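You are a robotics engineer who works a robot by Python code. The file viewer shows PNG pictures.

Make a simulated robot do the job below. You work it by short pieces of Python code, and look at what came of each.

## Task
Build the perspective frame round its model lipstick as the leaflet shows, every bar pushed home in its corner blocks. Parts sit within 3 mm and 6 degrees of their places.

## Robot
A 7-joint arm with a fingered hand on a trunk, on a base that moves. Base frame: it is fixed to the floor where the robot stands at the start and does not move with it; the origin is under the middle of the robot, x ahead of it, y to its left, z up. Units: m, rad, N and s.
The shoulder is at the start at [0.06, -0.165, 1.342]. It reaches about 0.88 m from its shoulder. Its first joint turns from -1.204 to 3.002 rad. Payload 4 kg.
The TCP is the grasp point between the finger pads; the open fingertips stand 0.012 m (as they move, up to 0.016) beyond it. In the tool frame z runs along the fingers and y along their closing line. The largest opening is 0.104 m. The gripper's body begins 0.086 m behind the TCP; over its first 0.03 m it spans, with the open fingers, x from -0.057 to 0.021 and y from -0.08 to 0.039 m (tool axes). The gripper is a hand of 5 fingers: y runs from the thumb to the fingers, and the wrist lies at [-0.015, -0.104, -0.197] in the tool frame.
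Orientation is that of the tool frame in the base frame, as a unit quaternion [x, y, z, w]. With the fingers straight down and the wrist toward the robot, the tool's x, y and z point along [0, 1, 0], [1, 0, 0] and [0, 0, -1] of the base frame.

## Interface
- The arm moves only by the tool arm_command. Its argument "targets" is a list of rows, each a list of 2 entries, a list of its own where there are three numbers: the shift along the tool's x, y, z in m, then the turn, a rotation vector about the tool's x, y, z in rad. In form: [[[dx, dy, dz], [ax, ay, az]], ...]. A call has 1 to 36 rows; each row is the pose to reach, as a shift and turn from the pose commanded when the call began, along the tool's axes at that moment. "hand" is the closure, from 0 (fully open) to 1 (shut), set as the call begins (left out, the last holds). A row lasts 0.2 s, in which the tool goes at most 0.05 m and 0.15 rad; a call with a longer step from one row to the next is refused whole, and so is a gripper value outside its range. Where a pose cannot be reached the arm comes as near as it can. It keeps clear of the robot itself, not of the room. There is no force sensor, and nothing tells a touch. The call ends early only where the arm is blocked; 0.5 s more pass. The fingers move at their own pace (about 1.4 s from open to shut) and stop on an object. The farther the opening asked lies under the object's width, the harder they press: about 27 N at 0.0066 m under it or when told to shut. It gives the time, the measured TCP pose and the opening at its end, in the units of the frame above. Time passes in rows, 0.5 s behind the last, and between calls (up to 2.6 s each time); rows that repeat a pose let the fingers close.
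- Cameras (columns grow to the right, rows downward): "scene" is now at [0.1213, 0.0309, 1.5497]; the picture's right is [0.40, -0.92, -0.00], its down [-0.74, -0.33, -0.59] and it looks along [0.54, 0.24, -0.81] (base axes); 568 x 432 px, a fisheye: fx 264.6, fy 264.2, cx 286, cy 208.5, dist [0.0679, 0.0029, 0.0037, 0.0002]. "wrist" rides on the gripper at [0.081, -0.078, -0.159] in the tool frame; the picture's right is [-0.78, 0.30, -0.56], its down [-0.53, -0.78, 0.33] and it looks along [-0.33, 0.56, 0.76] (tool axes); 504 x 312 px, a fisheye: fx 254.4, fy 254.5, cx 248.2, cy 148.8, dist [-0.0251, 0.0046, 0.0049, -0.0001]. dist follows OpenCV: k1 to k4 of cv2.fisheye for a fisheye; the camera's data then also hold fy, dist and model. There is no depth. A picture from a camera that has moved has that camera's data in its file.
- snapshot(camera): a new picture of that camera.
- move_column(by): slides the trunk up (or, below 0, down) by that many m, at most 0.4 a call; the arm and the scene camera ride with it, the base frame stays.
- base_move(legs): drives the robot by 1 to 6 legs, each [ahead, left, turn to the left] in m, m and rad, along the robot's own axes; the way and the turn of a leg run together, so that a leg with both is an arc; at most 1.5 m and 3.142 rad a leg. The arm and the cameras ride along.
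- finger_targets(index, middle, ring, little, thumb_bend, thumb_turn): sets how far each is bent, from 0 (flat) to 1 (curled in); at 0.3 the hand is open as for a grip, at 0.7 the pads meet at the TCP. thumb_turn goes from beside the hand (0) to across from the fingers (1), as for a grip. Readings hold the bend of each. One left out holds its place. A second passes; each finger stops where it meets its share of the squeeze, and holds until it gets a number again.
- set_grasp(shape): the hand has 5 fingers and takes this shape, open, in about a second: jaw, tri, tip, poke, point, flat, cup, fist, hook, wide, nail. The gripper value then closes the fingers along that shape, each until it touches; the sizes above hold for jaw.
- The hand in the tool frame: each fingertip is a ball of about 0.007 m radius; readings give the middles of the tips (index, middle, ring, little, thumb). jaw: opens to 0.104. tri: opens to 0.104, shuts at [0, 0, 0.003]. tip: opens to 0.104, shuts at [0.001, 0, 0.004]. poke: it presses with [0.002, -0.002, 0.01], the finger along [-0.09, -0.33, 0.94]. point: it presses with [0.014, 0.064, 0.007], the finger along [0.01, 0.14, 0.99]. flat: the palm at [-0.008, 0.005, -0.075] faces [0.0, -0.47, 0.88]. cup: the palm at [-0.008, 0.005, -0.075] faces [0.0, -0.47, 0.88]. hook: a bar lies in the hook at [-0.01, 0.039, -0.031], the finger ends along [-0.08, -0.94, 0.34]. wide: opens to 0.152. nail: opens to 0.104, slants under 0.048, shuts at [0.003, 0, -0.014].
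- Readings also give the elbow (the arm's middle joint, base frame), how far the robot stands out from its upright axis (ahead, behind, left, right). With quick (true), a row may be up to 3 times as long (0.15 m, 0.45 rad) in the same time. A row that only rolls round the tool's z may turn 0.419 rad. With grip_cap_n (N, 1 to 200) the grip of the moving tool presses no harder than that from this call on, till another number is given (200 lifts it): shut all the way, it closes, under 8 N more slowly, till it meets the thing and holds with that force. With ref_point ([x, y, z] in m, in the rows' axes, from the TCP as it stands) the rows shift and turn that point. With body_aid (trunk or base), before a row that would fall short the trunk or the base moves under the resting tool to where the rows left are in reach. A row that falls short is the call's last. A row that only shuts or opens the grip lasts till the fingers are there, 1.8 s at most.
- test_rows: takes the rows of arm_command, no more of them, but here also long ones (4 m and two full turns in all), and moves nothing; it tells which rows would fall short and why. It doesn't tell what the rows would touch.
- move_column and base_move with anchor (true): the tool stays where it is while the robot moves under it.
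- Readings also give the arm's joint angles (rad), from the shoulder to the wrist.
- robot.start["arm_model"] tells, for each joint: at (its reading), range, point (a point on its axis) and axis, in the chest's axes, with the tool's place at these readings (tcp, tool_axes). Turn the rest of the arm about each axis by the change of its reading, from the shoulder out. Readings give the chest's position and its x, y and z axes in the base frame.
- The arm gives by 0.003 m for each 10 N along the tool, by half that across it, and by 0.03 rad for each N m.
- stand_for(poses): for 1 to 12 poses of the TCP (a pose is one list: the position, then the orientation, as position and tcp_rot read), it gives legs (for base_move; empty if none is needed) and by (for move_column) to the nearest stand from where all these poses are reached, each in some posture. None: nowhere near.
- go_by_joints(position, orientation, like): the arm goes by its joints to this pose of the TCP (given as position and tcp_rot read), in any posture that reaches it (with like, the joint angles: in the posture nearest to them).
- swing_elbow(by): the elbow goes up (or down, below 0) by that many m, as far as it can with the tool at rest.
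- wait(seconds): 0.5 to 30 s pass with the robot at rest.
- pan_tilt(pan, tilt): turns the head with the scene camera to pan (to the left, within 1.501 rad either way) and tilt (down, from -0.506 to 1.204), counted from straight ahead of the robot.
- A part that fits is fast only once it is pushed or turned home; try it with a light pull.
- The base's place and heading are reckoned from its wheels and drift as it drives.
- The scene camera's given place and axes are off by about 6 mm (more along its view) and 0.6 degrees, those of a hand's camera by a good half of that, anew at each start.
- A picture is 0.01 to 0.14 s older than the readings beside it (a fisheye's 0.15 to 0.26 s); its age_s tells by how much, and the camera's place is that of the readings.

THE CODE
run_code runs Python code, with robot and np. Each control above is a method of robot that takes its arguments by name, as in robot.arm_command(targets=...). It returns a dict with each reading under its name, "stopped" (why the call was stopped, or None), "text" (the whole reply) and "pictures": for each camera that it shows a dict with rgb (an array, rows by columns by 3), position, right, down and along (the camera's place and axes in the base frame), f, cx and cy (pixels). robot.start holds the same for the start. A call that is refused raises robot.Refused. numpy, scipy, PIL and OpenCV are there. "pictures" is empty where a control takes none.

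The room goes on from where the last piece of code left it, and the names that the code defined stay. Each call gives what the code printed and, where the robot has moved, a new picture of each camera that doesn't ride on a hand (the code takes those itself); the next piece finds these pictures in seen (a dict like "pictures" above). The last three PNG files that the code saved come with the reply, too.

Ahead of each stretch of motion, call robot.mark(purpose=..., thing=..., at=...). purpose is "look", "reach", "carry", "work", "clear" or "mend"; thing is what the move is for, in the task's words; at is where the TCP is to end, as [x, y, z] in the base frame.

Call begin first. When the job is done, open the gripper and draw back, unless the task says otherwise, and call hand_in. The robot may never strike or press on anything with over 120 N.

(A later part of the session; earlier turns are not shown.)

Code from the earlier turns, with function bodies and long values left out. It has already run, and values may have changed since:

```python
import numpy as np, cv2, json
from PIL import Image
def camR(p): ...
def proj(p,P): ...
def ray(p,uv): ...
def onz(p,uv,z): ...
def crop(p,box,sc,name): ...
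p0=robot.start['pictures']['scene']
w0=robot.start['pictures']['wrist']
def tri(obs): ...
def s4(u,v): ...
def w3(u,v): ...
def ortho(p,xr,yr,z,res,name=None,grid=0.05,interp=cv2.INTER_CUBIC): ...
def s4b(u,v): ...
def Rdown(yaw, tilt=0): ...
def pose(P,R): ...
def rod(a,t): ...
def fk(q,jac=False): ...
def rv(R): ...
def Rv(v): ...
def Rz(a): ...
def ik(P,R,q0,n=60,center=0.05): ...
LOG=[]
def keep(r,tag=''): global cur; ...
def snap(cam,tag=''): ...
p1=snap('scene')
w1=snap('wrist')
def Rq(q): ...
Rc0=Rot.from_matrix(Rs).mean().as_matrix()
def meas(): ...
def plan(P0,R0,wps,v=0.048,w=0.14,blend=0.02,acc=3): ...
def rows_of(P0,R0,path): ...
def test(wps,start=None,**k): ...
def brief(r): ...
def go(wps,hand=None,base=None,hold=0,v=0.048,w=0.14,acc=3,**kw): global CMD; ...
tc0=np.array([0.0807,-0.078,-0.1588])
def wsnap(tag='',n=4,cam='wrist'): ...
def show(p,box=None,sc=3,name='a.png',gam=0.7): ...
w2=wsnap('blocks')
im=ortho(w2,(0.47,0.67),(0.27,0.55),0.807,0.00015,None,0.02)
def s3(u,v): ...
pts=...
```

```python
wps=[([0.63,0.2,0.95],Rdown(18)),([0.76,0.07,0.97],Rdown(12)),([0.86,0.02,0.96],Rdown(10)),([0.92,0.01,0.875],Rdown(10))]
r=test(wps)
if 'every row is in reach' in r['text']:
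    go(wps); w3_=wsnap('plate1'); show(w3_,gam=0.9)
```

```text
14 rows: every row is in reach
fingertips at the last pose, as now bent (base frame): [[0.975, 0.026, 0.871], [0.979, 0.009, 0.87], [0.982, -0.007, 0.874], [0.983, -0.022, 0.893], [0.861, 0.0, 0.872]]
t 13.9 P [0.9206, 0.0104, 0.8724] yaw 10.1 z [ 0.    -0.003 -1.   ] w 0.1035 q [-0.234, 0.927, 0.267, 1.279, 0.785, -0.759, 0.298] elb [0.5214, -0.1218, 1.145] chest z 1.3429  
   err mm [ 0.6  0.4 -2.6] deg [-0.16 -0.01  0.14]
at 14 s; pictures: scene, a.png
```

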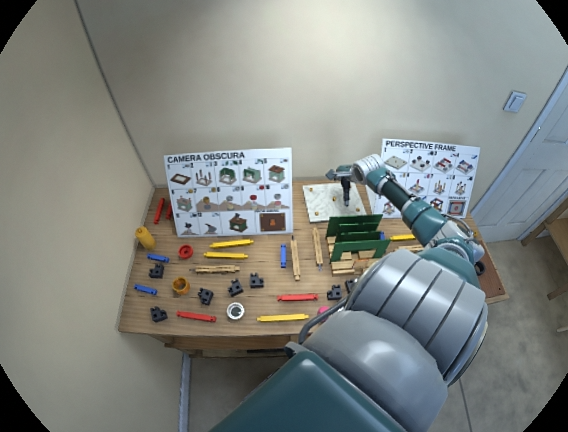

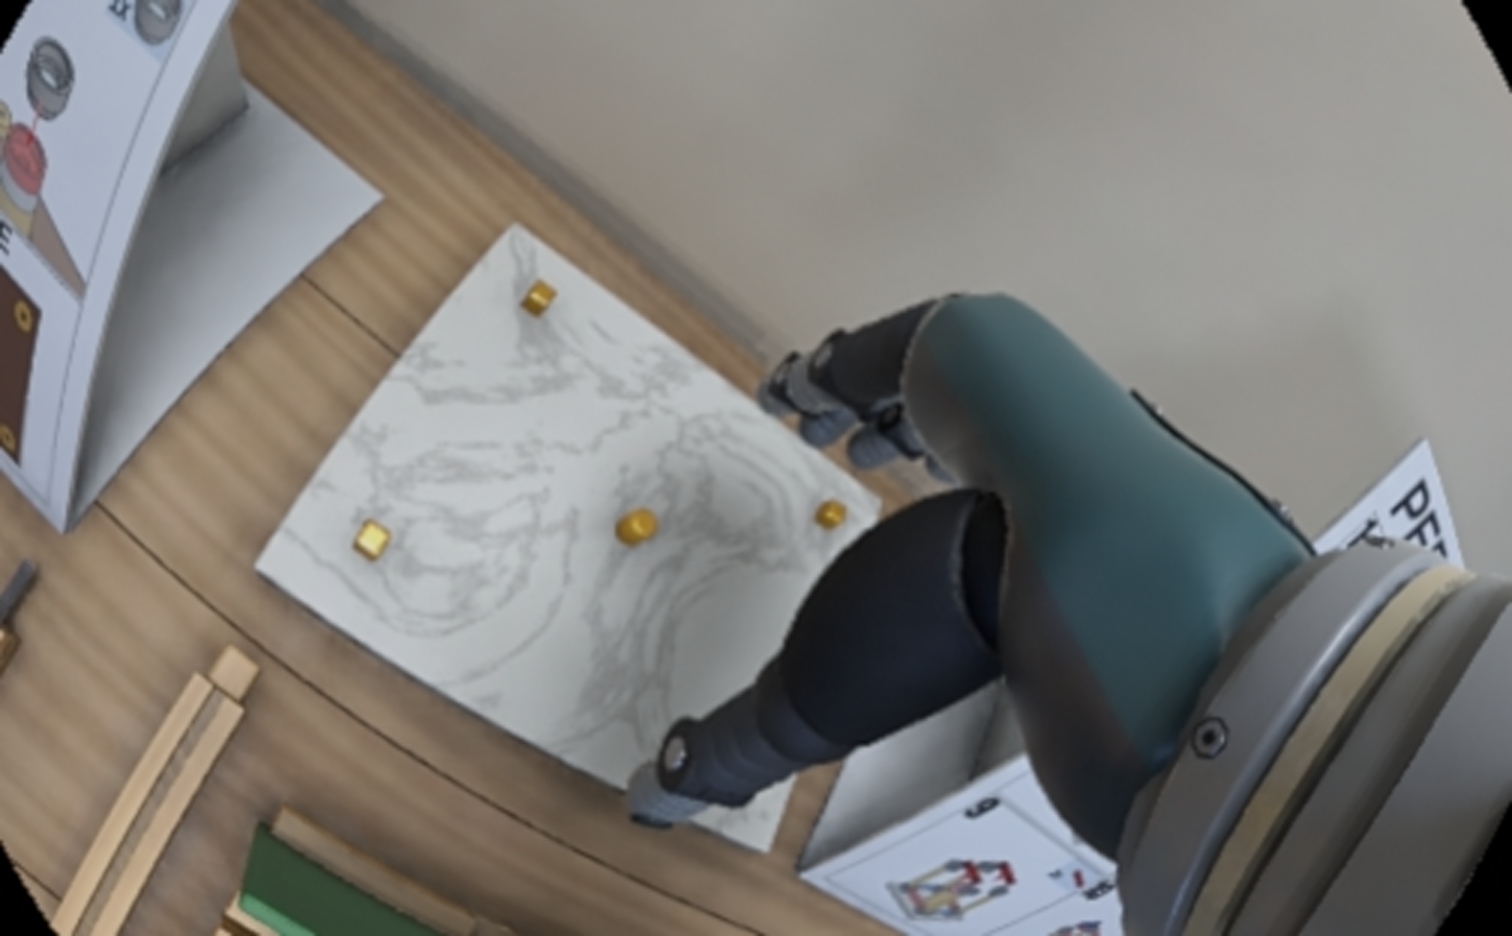

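```python
def wcam(P,R,base=w2):
    Rc=R@Rc0; p={k:base[k] for k in('f','fy','cx','cy','dist')}
    p.update(position=P+R@tc0,right=Rc[:,0],down=Rc[:,1],along=Rc[:,2]); return p
hm=np.zeros((312,504),np.uint8)
cv2.fillPoly(hm,[(np.array([(750,390),(790,345),(950,285),(1020,290),(1310,540),(1400,530),(1512,570),(1512,936),(1115,936),(1110,850),(1000,690),(760,810),(640,835),(620,780),(770,660),(830,555),(930,490),(850,475)])/3).astype(np.int32)],1)
TL,TR,BR=np.array([1.02,-0.11,1.03]),np.array([1.02,-0.512,1.03]),np.array([0.87,-0.51,0.78])
G=np.array([TL+(TR-TL)*a+(BR-TR)*b for a in np.linspace(0.03,0.97,9) for b in np.linspace(0.15,0.97,7)])
res=[]
import itertools
for x,y,z,yaw,tilt in itertools.product([0.68,0.72,0.76,0.8,0.84],[-0.36,-0.3,-0.24,-0.18],[0.96,1.0,1.04],[-80,-65,-50,-35,-20],[0,15,30,45]):
    P=np.array([x,y,z]);R=Rdown(yaw,tilt); c=wcam(P,R); uv=proj(c,G)
    ok=(uv[:,0]>8)&(uv[:,0]<490)&(uv[:,1]>3)&(uv[:,1]<308); ii=np.clip(uv.round().astype(int),0,[503,311]); ok&=hm[ii[:,1],ii[:,0]]==0
    U=uv.reshape(9,7,2); ar=np.abs(np.cross(U[1:,:-1]-U[:-1,:-1],U[:-1,1:]-U[:-1,:-1]))
    res.append((ok.mean(),np.sqrt(np.percentile(ar,20)),x,y,z,yaw,tilt))
res.sort(key=lambda r:-(r[1]*r[0]**6))
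for r in res[:15]: print(np.round(r,2))
```

```text
[  1.    22.03   0.68  -0.36   1.04 -20.    30.  ]
[  1.    21.97   0.76  -0.3    1.04 -35.    15.  ]
[  0.98  23.58   0.8   -0.3    1.   -35.    15.  ]
[  1.    20.84   0.68  -0.3    0.96 -20.    45.  ]
[  1.    20.75   0.68  -0.3    1.   -20.    45.  ]
[  0.97  24.96   0.8   -0.36   1.04 -20.    15.  ]
[  1.    20.3    0.68  -0.3    1.04 -20.    30.  ]
[  1.    20.27   0.68  -0.3    1.04 -20.    45.  ]
[  1.    20.13   0.76  -0.24   1.   -50.    15.  ]
[  0.98  22.09   0.72  -0.3    0.96 -20.    45.  ]
[  0.97  24.15   0.76  -0.36   1.04 -20.    15.  ]
[  0.98  21.89   0.72  -0.3    1.   -20.    45.  ]
[  1.    19.81   0.76  -0.24   1.04 -50.     0.  ]
[  1.    19.8    0.8   -0.24   1.   -50.    15.  ]
[  1.    19.64   0.76  -0.24   1.   -50.    30.  ]
at 14 s; pictures: none, as the robot has not moved
```

```python
wps=[([0.90,-0.01,0.93],Rdown(0)),([0.86,-0.08,0.96],Rdown(-30,0))]
wps2=[([0.80,-0.29,1.0],Rdown(-35,15))]
r=test(wps+wps2)
if 'every row is in reach' in r['text']:
    go(wps); w4=wsnap('plate2'); show(w4,gam=0.9)
    go(wps2); w5=wsnap('leaflet'); show(w5,gam=1,name='b.png')
```

```text
12 rows: every row is in reach
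fingertips at the last pose, as now bent (base frame): [[0.848, -0.318, 1.014], [0.839, -0.333, 1.013], [0.828, -0.346, 1.017], [0.814, -0.354, 1.035], [0.752, -0.258, 0.985]]
t 15.7 P [0.8597, -0.0806, 0.9628] yaw -30.3 z [ 0.     0.007 -1.   ] w 0.1035 q [-0.494, 0.808, 0.698, 1.688, 0.398, -1.306, 0.986] elb [0.4611, -0.1529, 1.137] chest z 1.3423  
   err mm [-0.3 -0.6  2.8] deg [ 0.41 -0.03 -0.25]
t 18.1 P [0.8002, -0.2886, 1.0001] yaw -34.7 z [ 0.209 -0.15  -0.966] w 0.1035 q [-0.836, 0.572, 1.148, 1.665, 0.384, -0.927, 0.77] elb [0.3432, -0.1883, 1.1516] chest z 1.3427  
   err mm [0.2 1.4 0.1] deg [-0.18  0.24  0.26]
at 18 s; pictures: scene, a.png, b.png
```

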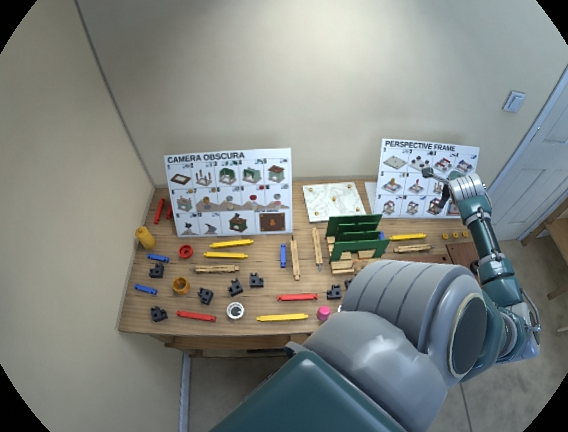

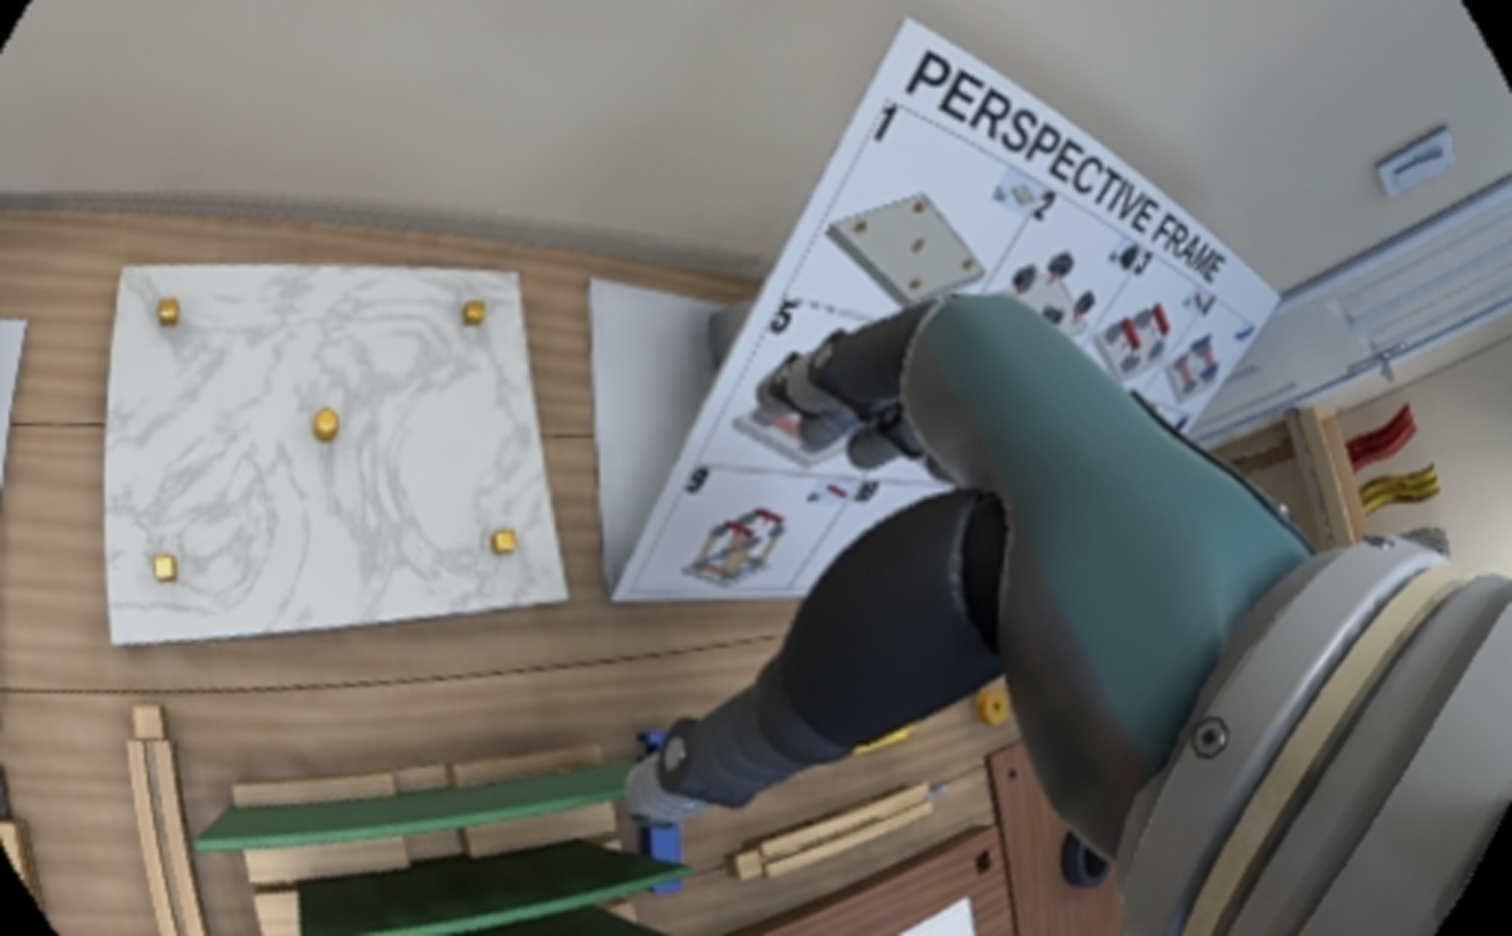

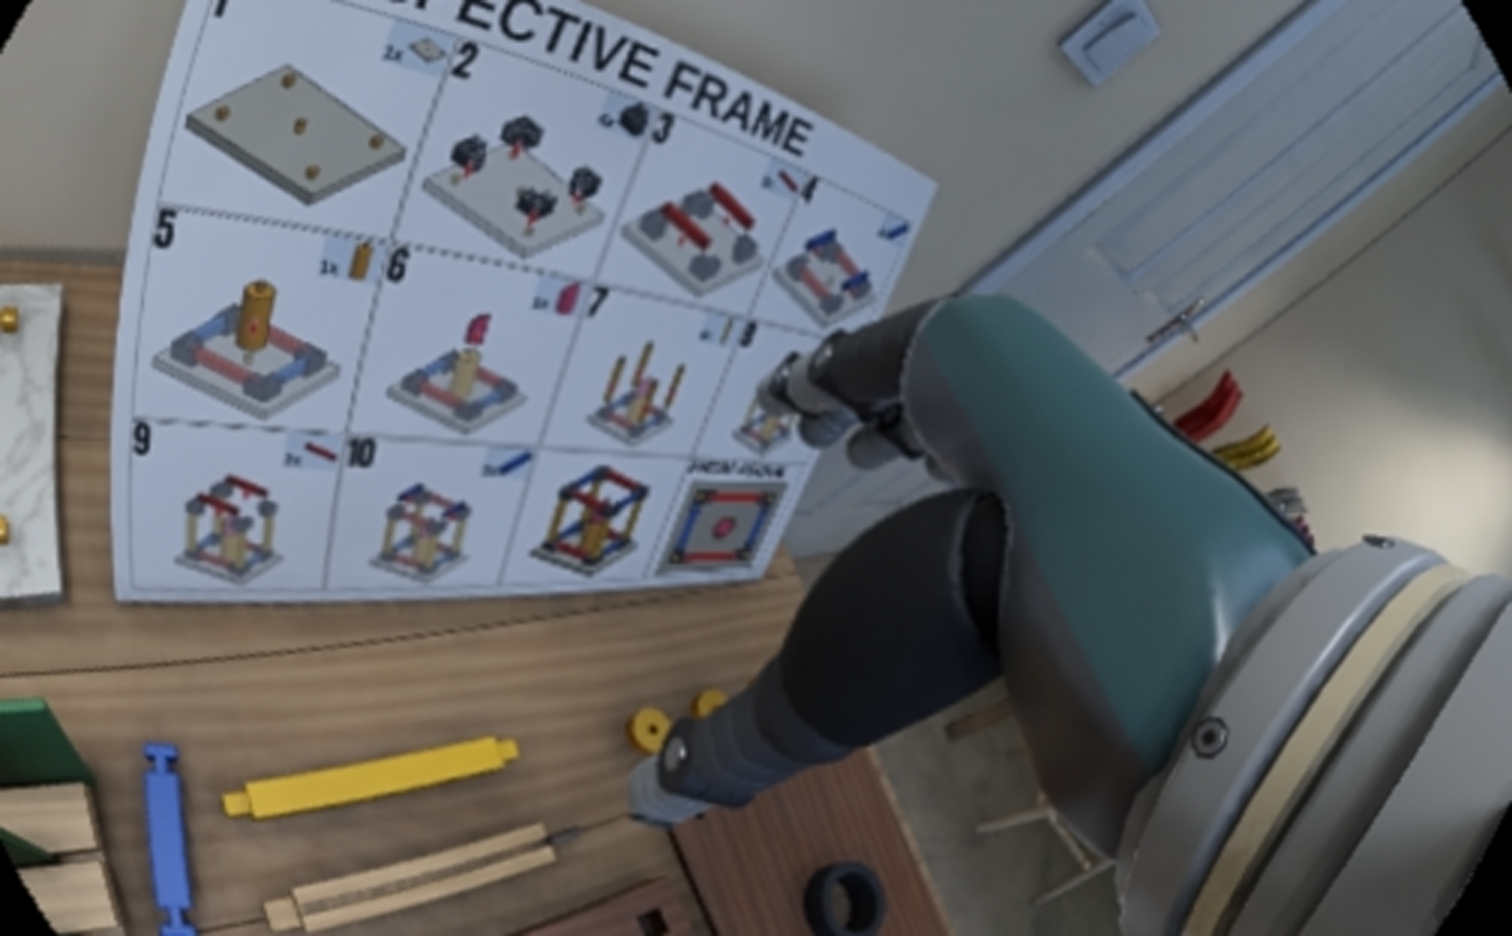

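```python
for w in (w2,w3_,w4,w5):
    c=wcam(w['P'],w['R']); print(((w['position']-c['position'])*1000).round(1),np.degrees(rv(camR(w)@camR(c).T)).round(2))
TL=tri([(w4,w3(908,16)),(w3_,w3(1424,439)),(w0,w3(1203,82))]);TR=tri([(w4,w3(1281,295)),(w5,w3(939,183)),(w0,w3(1340,302))]);BL=tri([(w4,w3(611,601)),(w5,w3(116,601)),(w3_,w3(799,873))])
print(TL,TR,BL)
TL,TR,BL=TL[0],TR[0],BL[0]
def rect(p,a0,a1,b0,b1,res):
    A=np.arange(a0,a1,res/0.4);B=np.arange(b0,b1,res/0.29); bb,aa=np.meshgrid(B,A,indexing='ij')
    uv=proj(p,TL+(TR-TL)*aa[...,None]+(BL-TL)*bb[...,None]).astype(np.float32)
    return np.clip(cv2.remap(p['avg'],uv[...,0],uv[...,1],cv2.INTER_CUBIC)*1.3,0,255).astype(np.uint8)
Image.fromarray(rect(w5,0,1,0.05,1,0.00022)).save('a.png')
```

```text
[-1.9  0.5 -1.9] [ 0.01  0.06 -0.06]
[-1.3 -0.8  0.5] [ 0.04  0.14 -0.04]
[-0.1 -0.2 -0.7] [0.12 0.07 0.03]
[-0.2 -1.  -1.4] [-0.07  0.08 -0.06]
(array([ 1.04144442, -0.1340785 ,  1.02485486]), [[-4.8, -2.5], [2.7, 1.4], [0.3, 0.8]]) (array([ 1.02162915, -0.52661194,  1.03217127]), [[-0.6, -0.3], [-0.2, 1.3], [0.5, -0.3]]) (array([ 0.88953067, -0.13304899,  0.76261578]), [[-2.4, -1.1], [0.7, 0.2], [1.2, 2.0]])
at 18 s; pictures: a.png
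```

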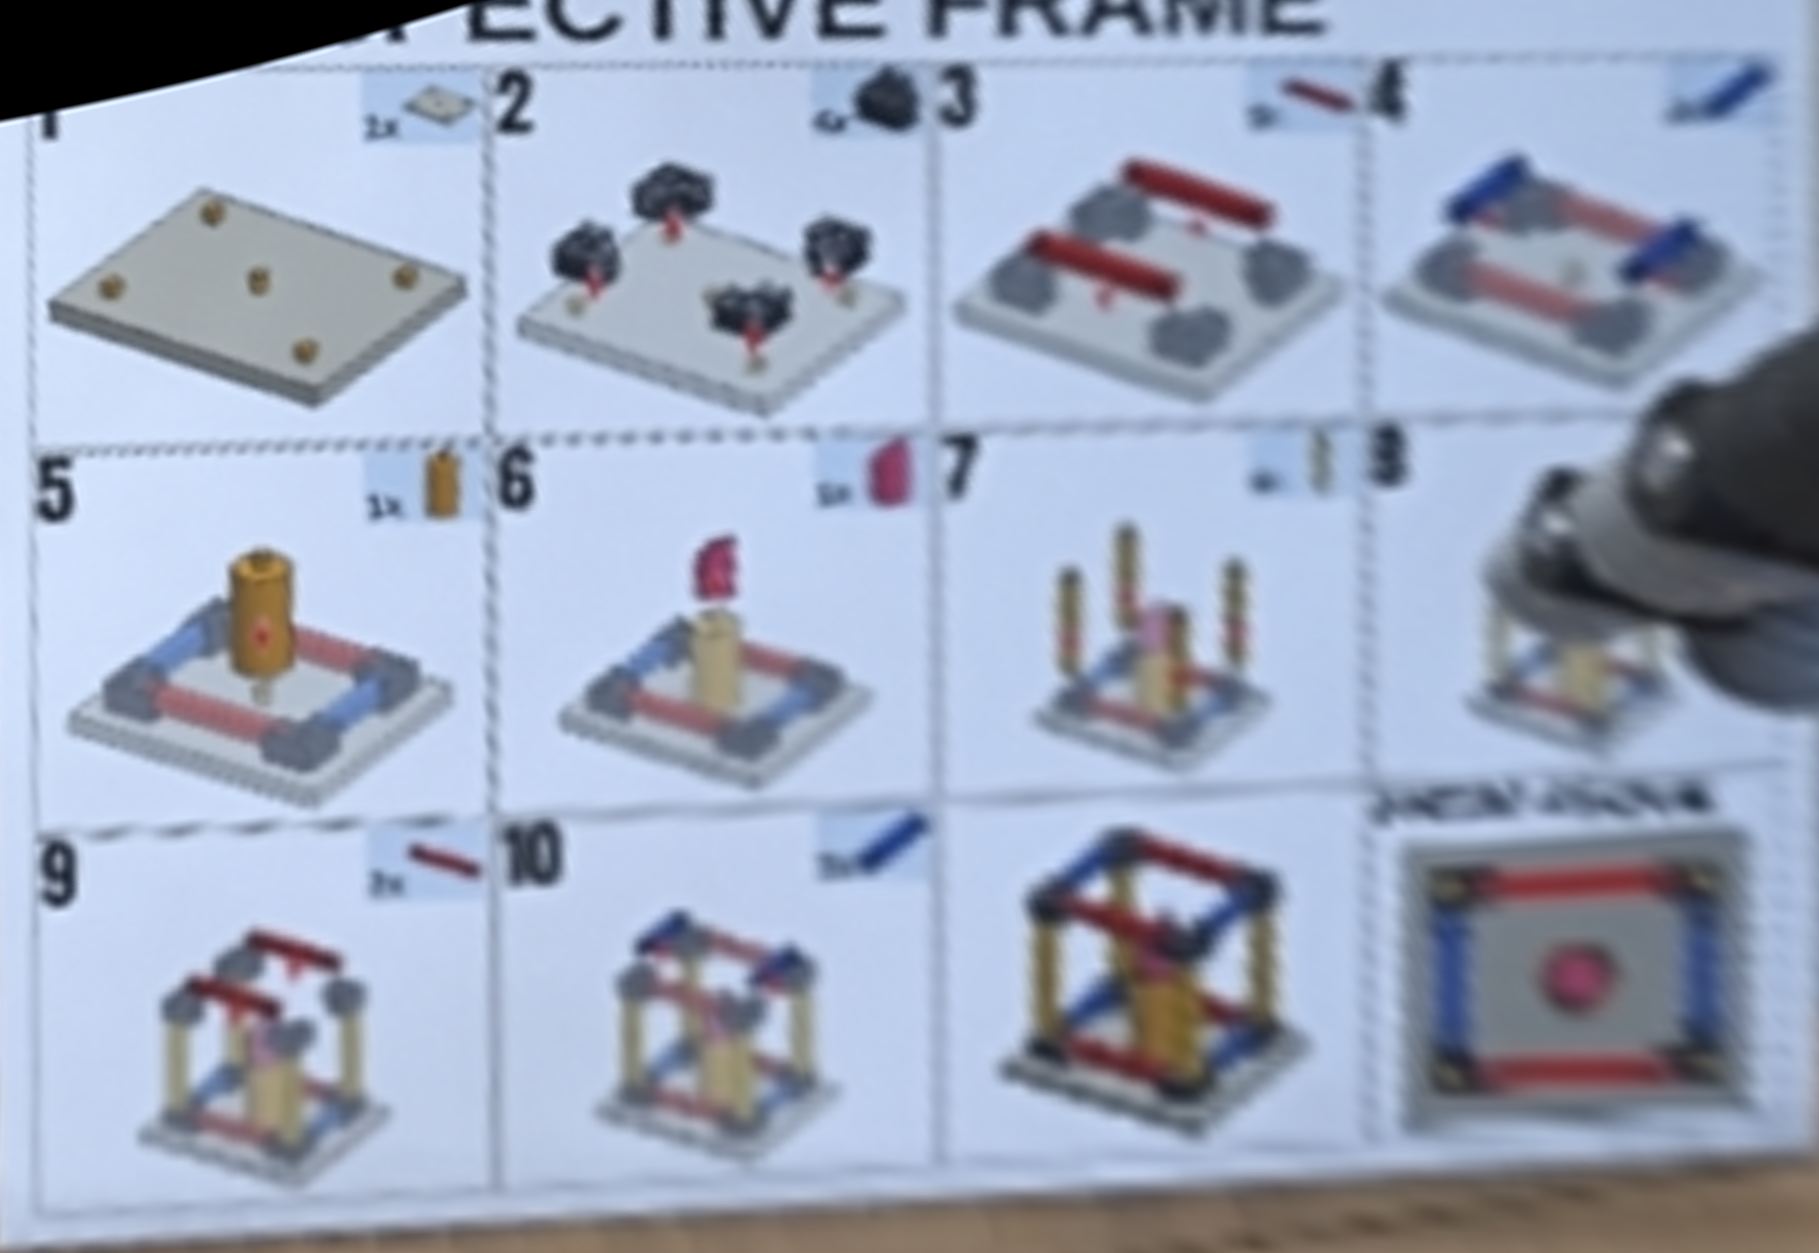

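```python
w5b=wsnap('leaflet',n=12)
a=rect(w5b,0.33,0.53,0.36,0.62,0.0001); b=rect(w5b,0.53,0.99,0.66,0.95,0.00014)
Image.fromarray(a).save('a.png'); Image.fromarray(b).save('b.png')
show(w5b,(135,85,225,145),14,'c.png',0.8);
```

```text
at 18 s; pictures: a.png, b.png, c.png
```

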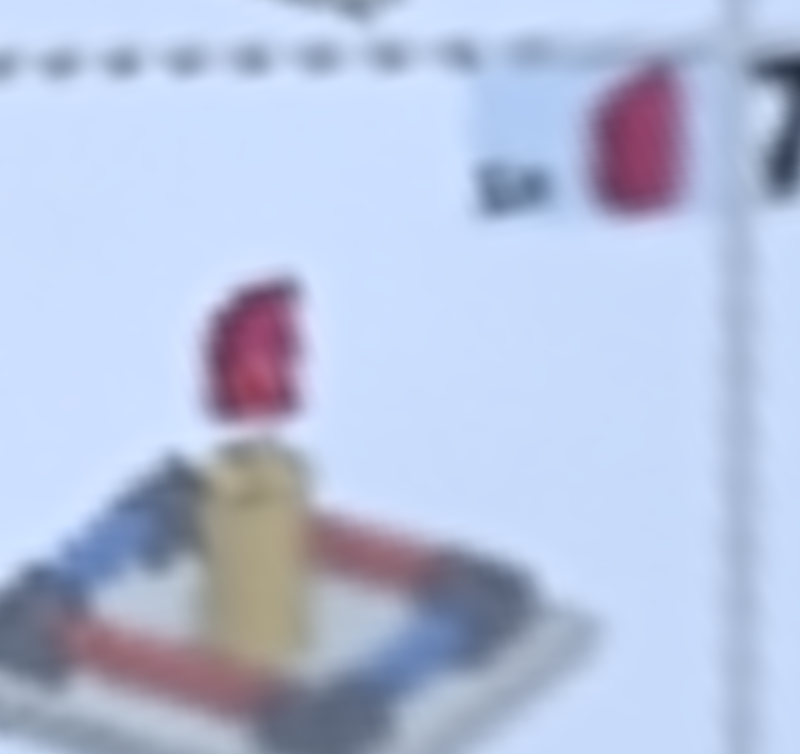

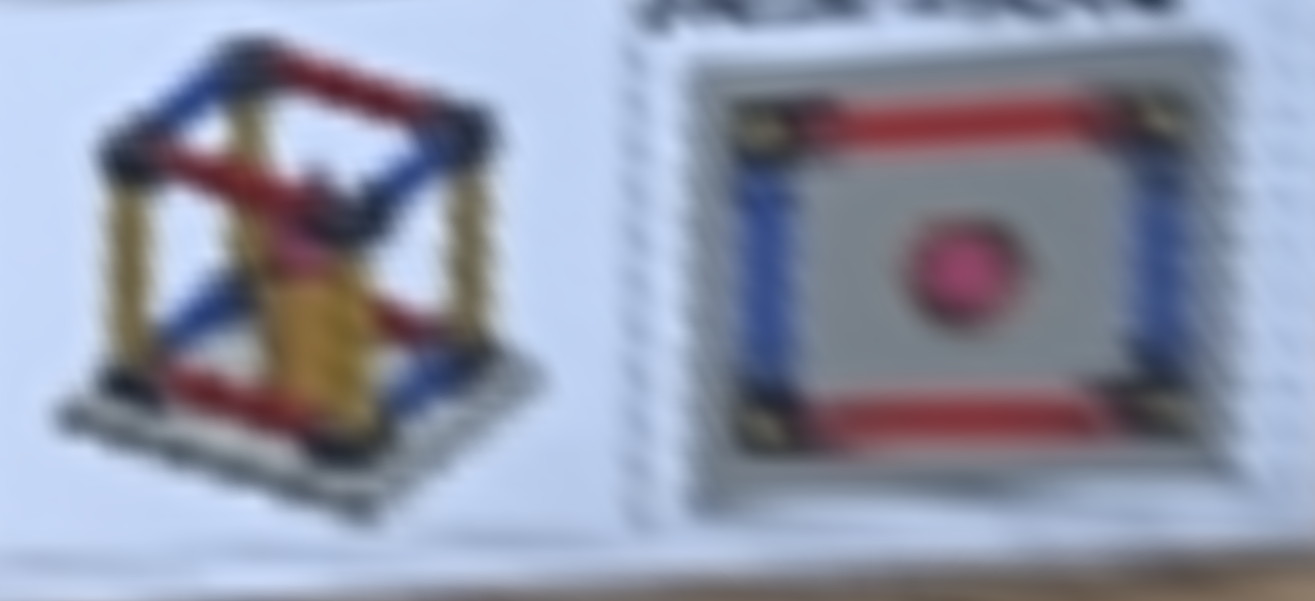

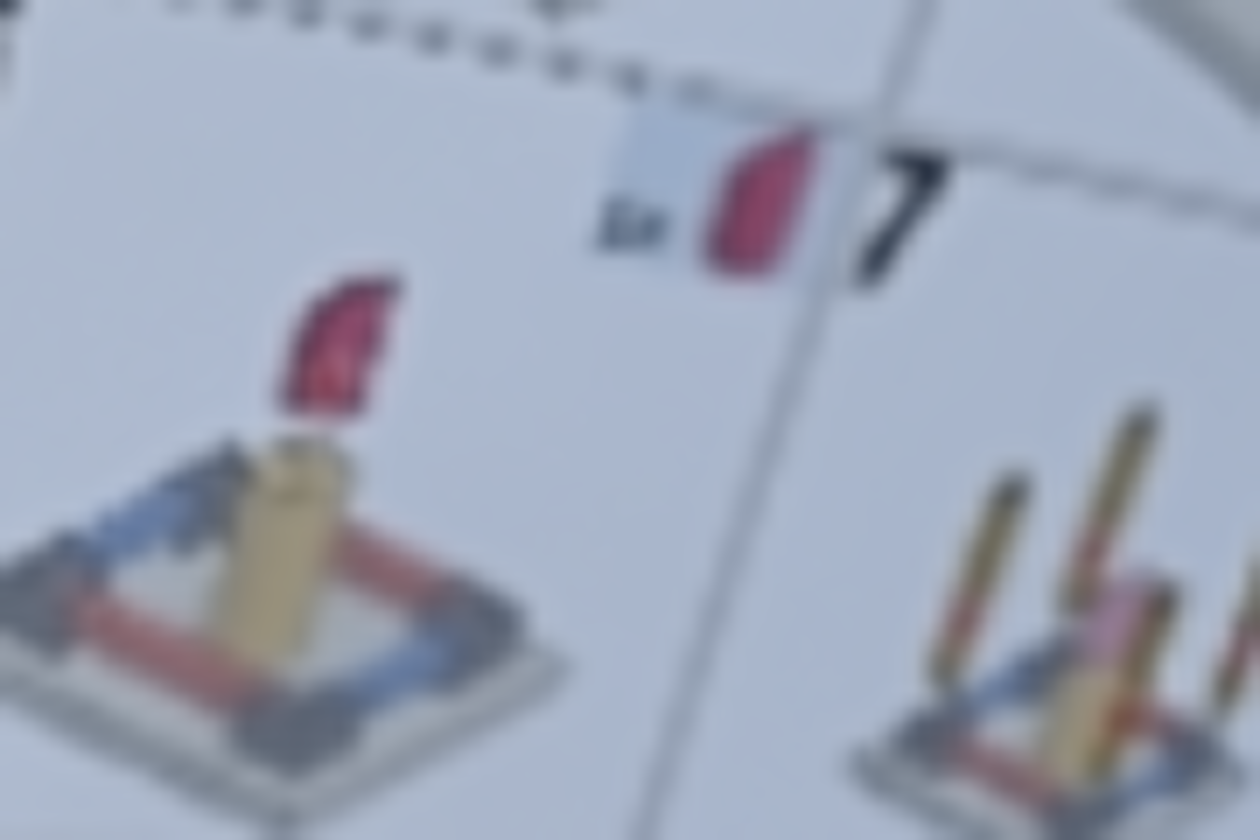

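```python
print(w5['position'],w5b['position'],w5['along'],w5b['along'],w5['right'],w5b['right'])
print(np.abs(w5['avg']-w5b['avg']).mean())
print(cur['text'])
print(robot.test_rows(targets=[[[0,0,0],[0,0,0]]]))
for w in (w3_,w4): print(w['rd']['fingertips'],w['rd']['bend'])
show(w3_,(70,60,310,300),6,'a.png',0.9); show(w4,(20,70,220,230),8,'b.png',0.9);
```

```text
[ 0.7508 -0.1565  1.1317] [ 0.7508 -0.1565  1.1317] [ 0.4096 -0.6962 -0.5897] [ 0.4096 -0.6962 -0.5897] [-0.3232 -0.7151  0.6198] [-0.3232 -0.7151  0.6198]
5.5876713
t: 18.1
position: [0.8002, -0.2886, 1.0001]
tcp_rot: [0.878, 0.46, 0.058, 0.116]
gripper_width: 0.1035
shape: jaw
bend: [0.3, 0.3, 0.3, 0.3, 0.3, 0.97]
fingertips: [[0.0058, 0.0585, 0.0036], [-0.0106, 0.0591, 0.0044], [-0.0277, 0.0596, 0.0008], [-0.043, 0.0564, -0.0192], [-0.0003, -0.0592, 0.0027]]
joint angles: [-0.836, 0.572, 1.148, 1.665, 0.384, -0.927, 0.77]
elbow: [0.3432, -0.1883, 1.1516]
joints allow a turn about the tool's z of: [3.142, -0.524]
trunk travel left (down, up): [-0.837, 0.073]
robot x, y, heading: [0.1833, 0.1652, 0.788]
stands out: [0.24, 0.24, 0.24, 0.829]
chest position: [0.1907, 0.1616, 1.3427]
chest axes: [[0.7096, 0.7046, 0.0007], [-0.7046, 0.7096, 0.0043], [0.0025, -0.0035, 1.0]]
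head pan, tilt: [-0.75, 0.899]
{'stopped': None, 'text': 'every row is in reach\nfingertips at the last pose, as now bent (base frame): [[0.849, -0.317, 1.013], [0.84, -0.332, 1.012], [0.83, -0.345, 1.016], [0.816, -0.353, 1.034], [0.753, -0.257, 0.983]]', 'every row is in reach': '', 'fingertips at the last pose, as now bent (base frame)': [[0.849, -0.317, 1.013], [0.84, -0.332, 1.012], [0.83, -0.345, 1.016], [0.816, -0.353, 1.034], [0.753, -0.257, 0.983]], 'pictures': {}}
[[0.0058, 0.0585, 0.0036], [-0.0106, 0.0591, 0.0044], [-0.0277, 0.0596, 0.0008], [-0.043, 0.0564, -0.0192], [-0.0003, -0.0592, 0.0027]] [0.3, 0.3, 0.3, 0.3, 0.3, 0.97]
[[0.0058, 0.0585, 0.0036], [-0.0106, 0.0591, 0.0044], [-0.0277, 0.0596, 0.0008], [-0.043, 0.0564, -0.0192], [-0.0003, -0.0592, 0.0027]] [0.3, 0.3, 0.3, 0.3, 0.3, 0.97]
at 18 s; pictures: scene, a.png, b.png
```

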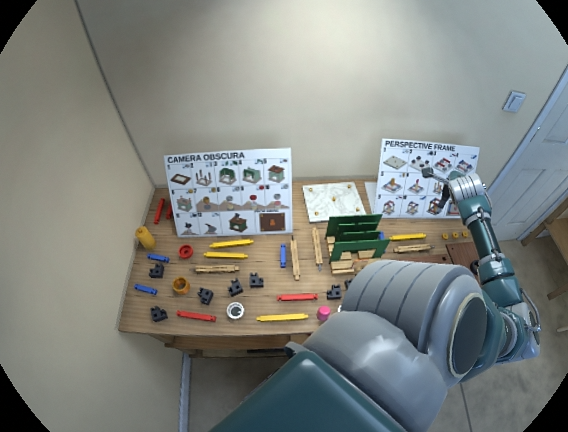

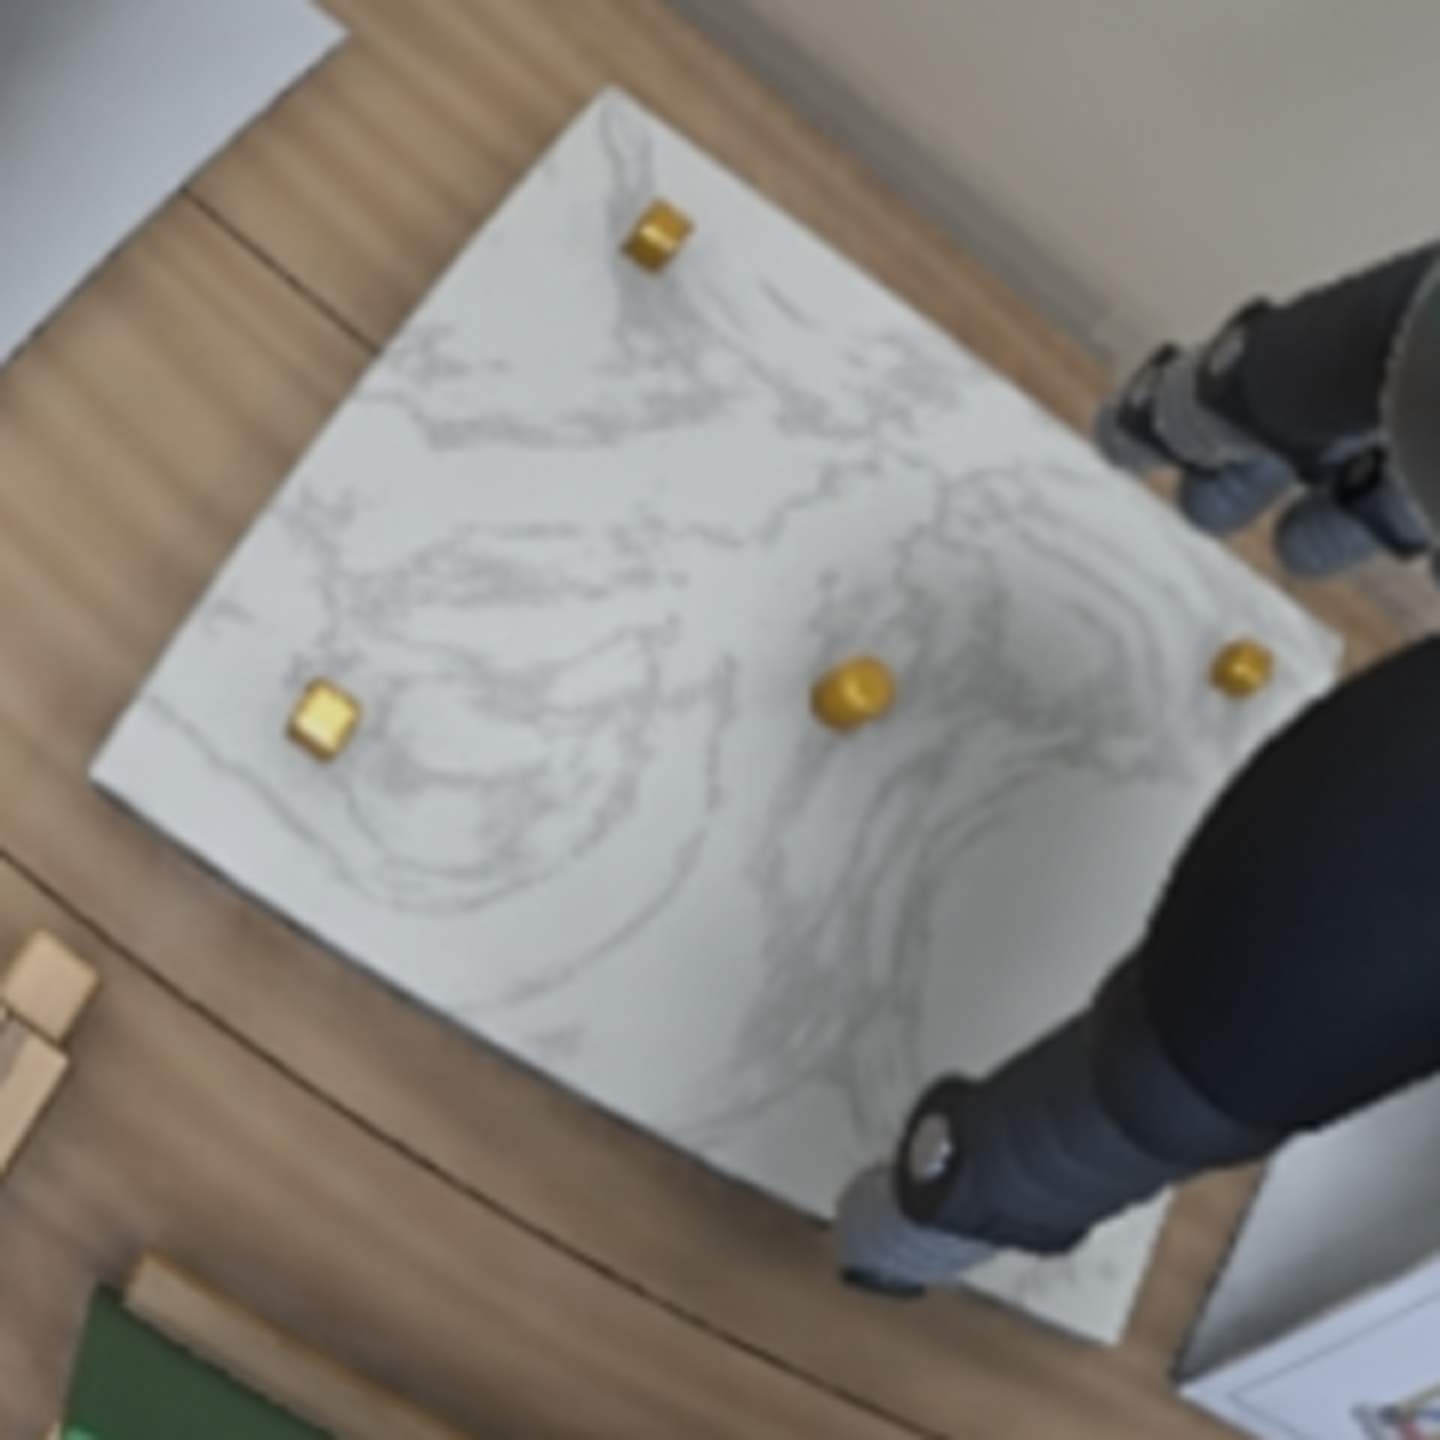

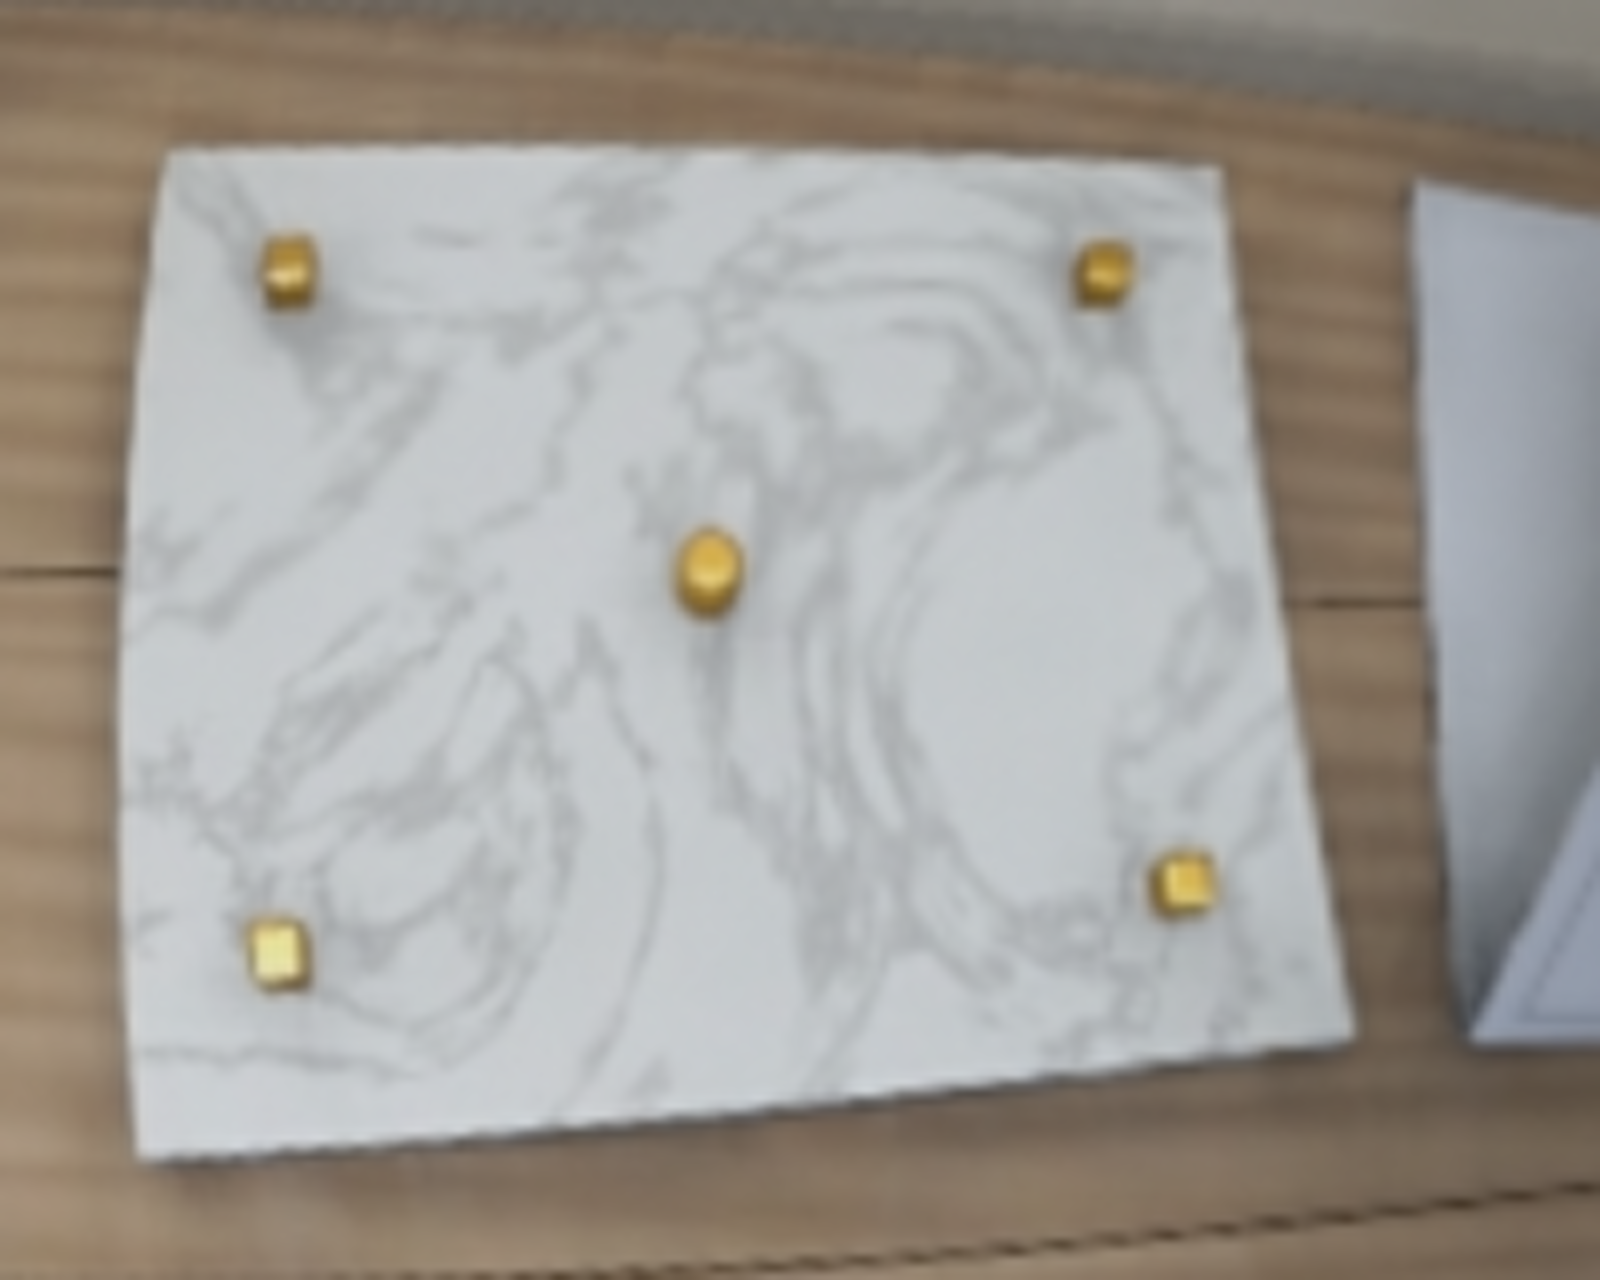

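```python
g=lambda p: cv2.cvtColor(p['avg'].astype(np.float32),cv2.COLOR_RGB2GRAY)
A,B=g(w5),g(w5b)
print(A.mean(),B.mean())
for box in [(50,20,150,120),(150,100,250,200),(20,230,200,300),(380,170,480,280)]:
    a=A[box[1]:box[3],box[0]:box[2]];b=B[box[1]:box[3],box[0]:box[2]]
    M=np.eye(2,3,dtype=np.float32); cc,M=cv2.findTransformECC(a,b,M,cv2.MOTION_TRANSLATION); print(cc,M[:,2])
print([ (L['p']['age_s'],L['tag']) for L in LOG[-12:]])
```

```text
106.01955 111.5796
0.9999855889349382 [-0.00079098 -0.0019974 ]
0.9999891224822469 [-0.00138006 -0.00057626]
0.9999832048185331 [-0.00025978 -0.00046974]
0.9999917331863802 [-0.00140484  0.00300493]
[(0.226, 'start'), (0.229, 'start'), (0.22, ''), (0.223, ''), (0.223, ''), (0.223, ''), (0.223, ''), (0.216, 'blocks'), (0.224, 'plate1'), (0.216, 'plate2'), (0.223, 'leaflet'), (0.223, 'leaflet')]
at 18 s; pictures: none, as the robot has not moved
```

```python
from scipy.optimize import least_squares
def H(P,R): T=np.eye(4);T[:3,:3]=R;T[:3,3]=P;return T
def Hx(x): return H(x[:3],Rv(x[3:6]))
def xH(T): return np.r_[T[:3,3],rv(T[:3,:3])]
inv=np.linalg.inv
def ortho3(R): U,_,V=np.linalg.svd(R); return U@V
def Hcam(p): return H(p['position'],ortho3(camR(p)))
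rd=[L['r'] for L in LOG if 'position' in L['r']]
b0=H([0.1988,0.481,0.9614],Rq([0.384,0.923,-0.001,-0.001]))
bases=[b0]+[H(w['P'],w['R']) for w in (w2,w3_,w4)]
tg=[H([0.59,0.32,0.855],Rdown(25)),H([0.92,0.01,0.875],Rdown(10)),H([0.86,-0.08,0.96],Rdown(-30)),H([0.80,-0.29,1.0],Rdown(-35,15))]
S=[np.eye(4)]
for b,t in zip(bases,tg): S.append(S[-1]@inv(b)@t)
Ms=bases+[H(w5['P'],w5['R'])]; Cs=[Hcam(w) for w in (w1,w2,w3_,w4,w5)]
def dT(A,B): return np.r_[(A[:3,3]-B[:3,3])*1000,np.degrees(rv(A[:3,:3]@B[:3,:3].T))]
W=np.array([1,1,1,5,5,5.])
def f(x):
    T0=b0@Hx(x[:6]); X=H(tc0,Rc0)@Hx(x[6:])
    return np.r_[np.concatenate([dT(M,T0@s)*W for M,s in zip(Ms,S)]),np.concatenate([dT(C@inv(X),T0@s)*W for C,s in zip(Cs,S)]),x[6:9]*1000/0.3]
o=least_squares(f,np.zeros(12)); print(o.x.round(5)); print((o.fun[:60].reshape(-1,6)/W).round(2))
```

```text
[-8.70e-04 -7.00e-04  3.70e-04 -3.15e-03 -1.90e-04  2.60e-04 -7.00e-05
  1.10e-04  7.00e-05 -1.13e-03 -1.96e-03 -3.80e-04]
[[-0.12  1.12  0.37 -0.12  0.14  0.01]
 [ 0.07 -0.4   0.67  0.01 -0.08  0.02]
 [ 0.75  0.1  -1.51 -0.15 -0.1   0.16]
 [ 0.55 -0.44  1.42  0.26 -0.13 -0.1 ]
 [ 0.32  0.89  0.43  0.09  0.11  0.17]
 [ 0.16  0.53  0.02  0.01 -0.03 -0.02]
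 [-1.62  0.05 -0.96  0.02 -0.16 -0.05]
 [-0.56 -0.69 -0.89 -0.15 -0.09  0.1 ]
 [ 0.55 -0.58  0.87  0.27 -0.12 -0.08]
 [-0.1  -0.58 -0.41 -0.09  0.12  0.08]]
at 18 s; pictures: none, as the robot has not moved
```

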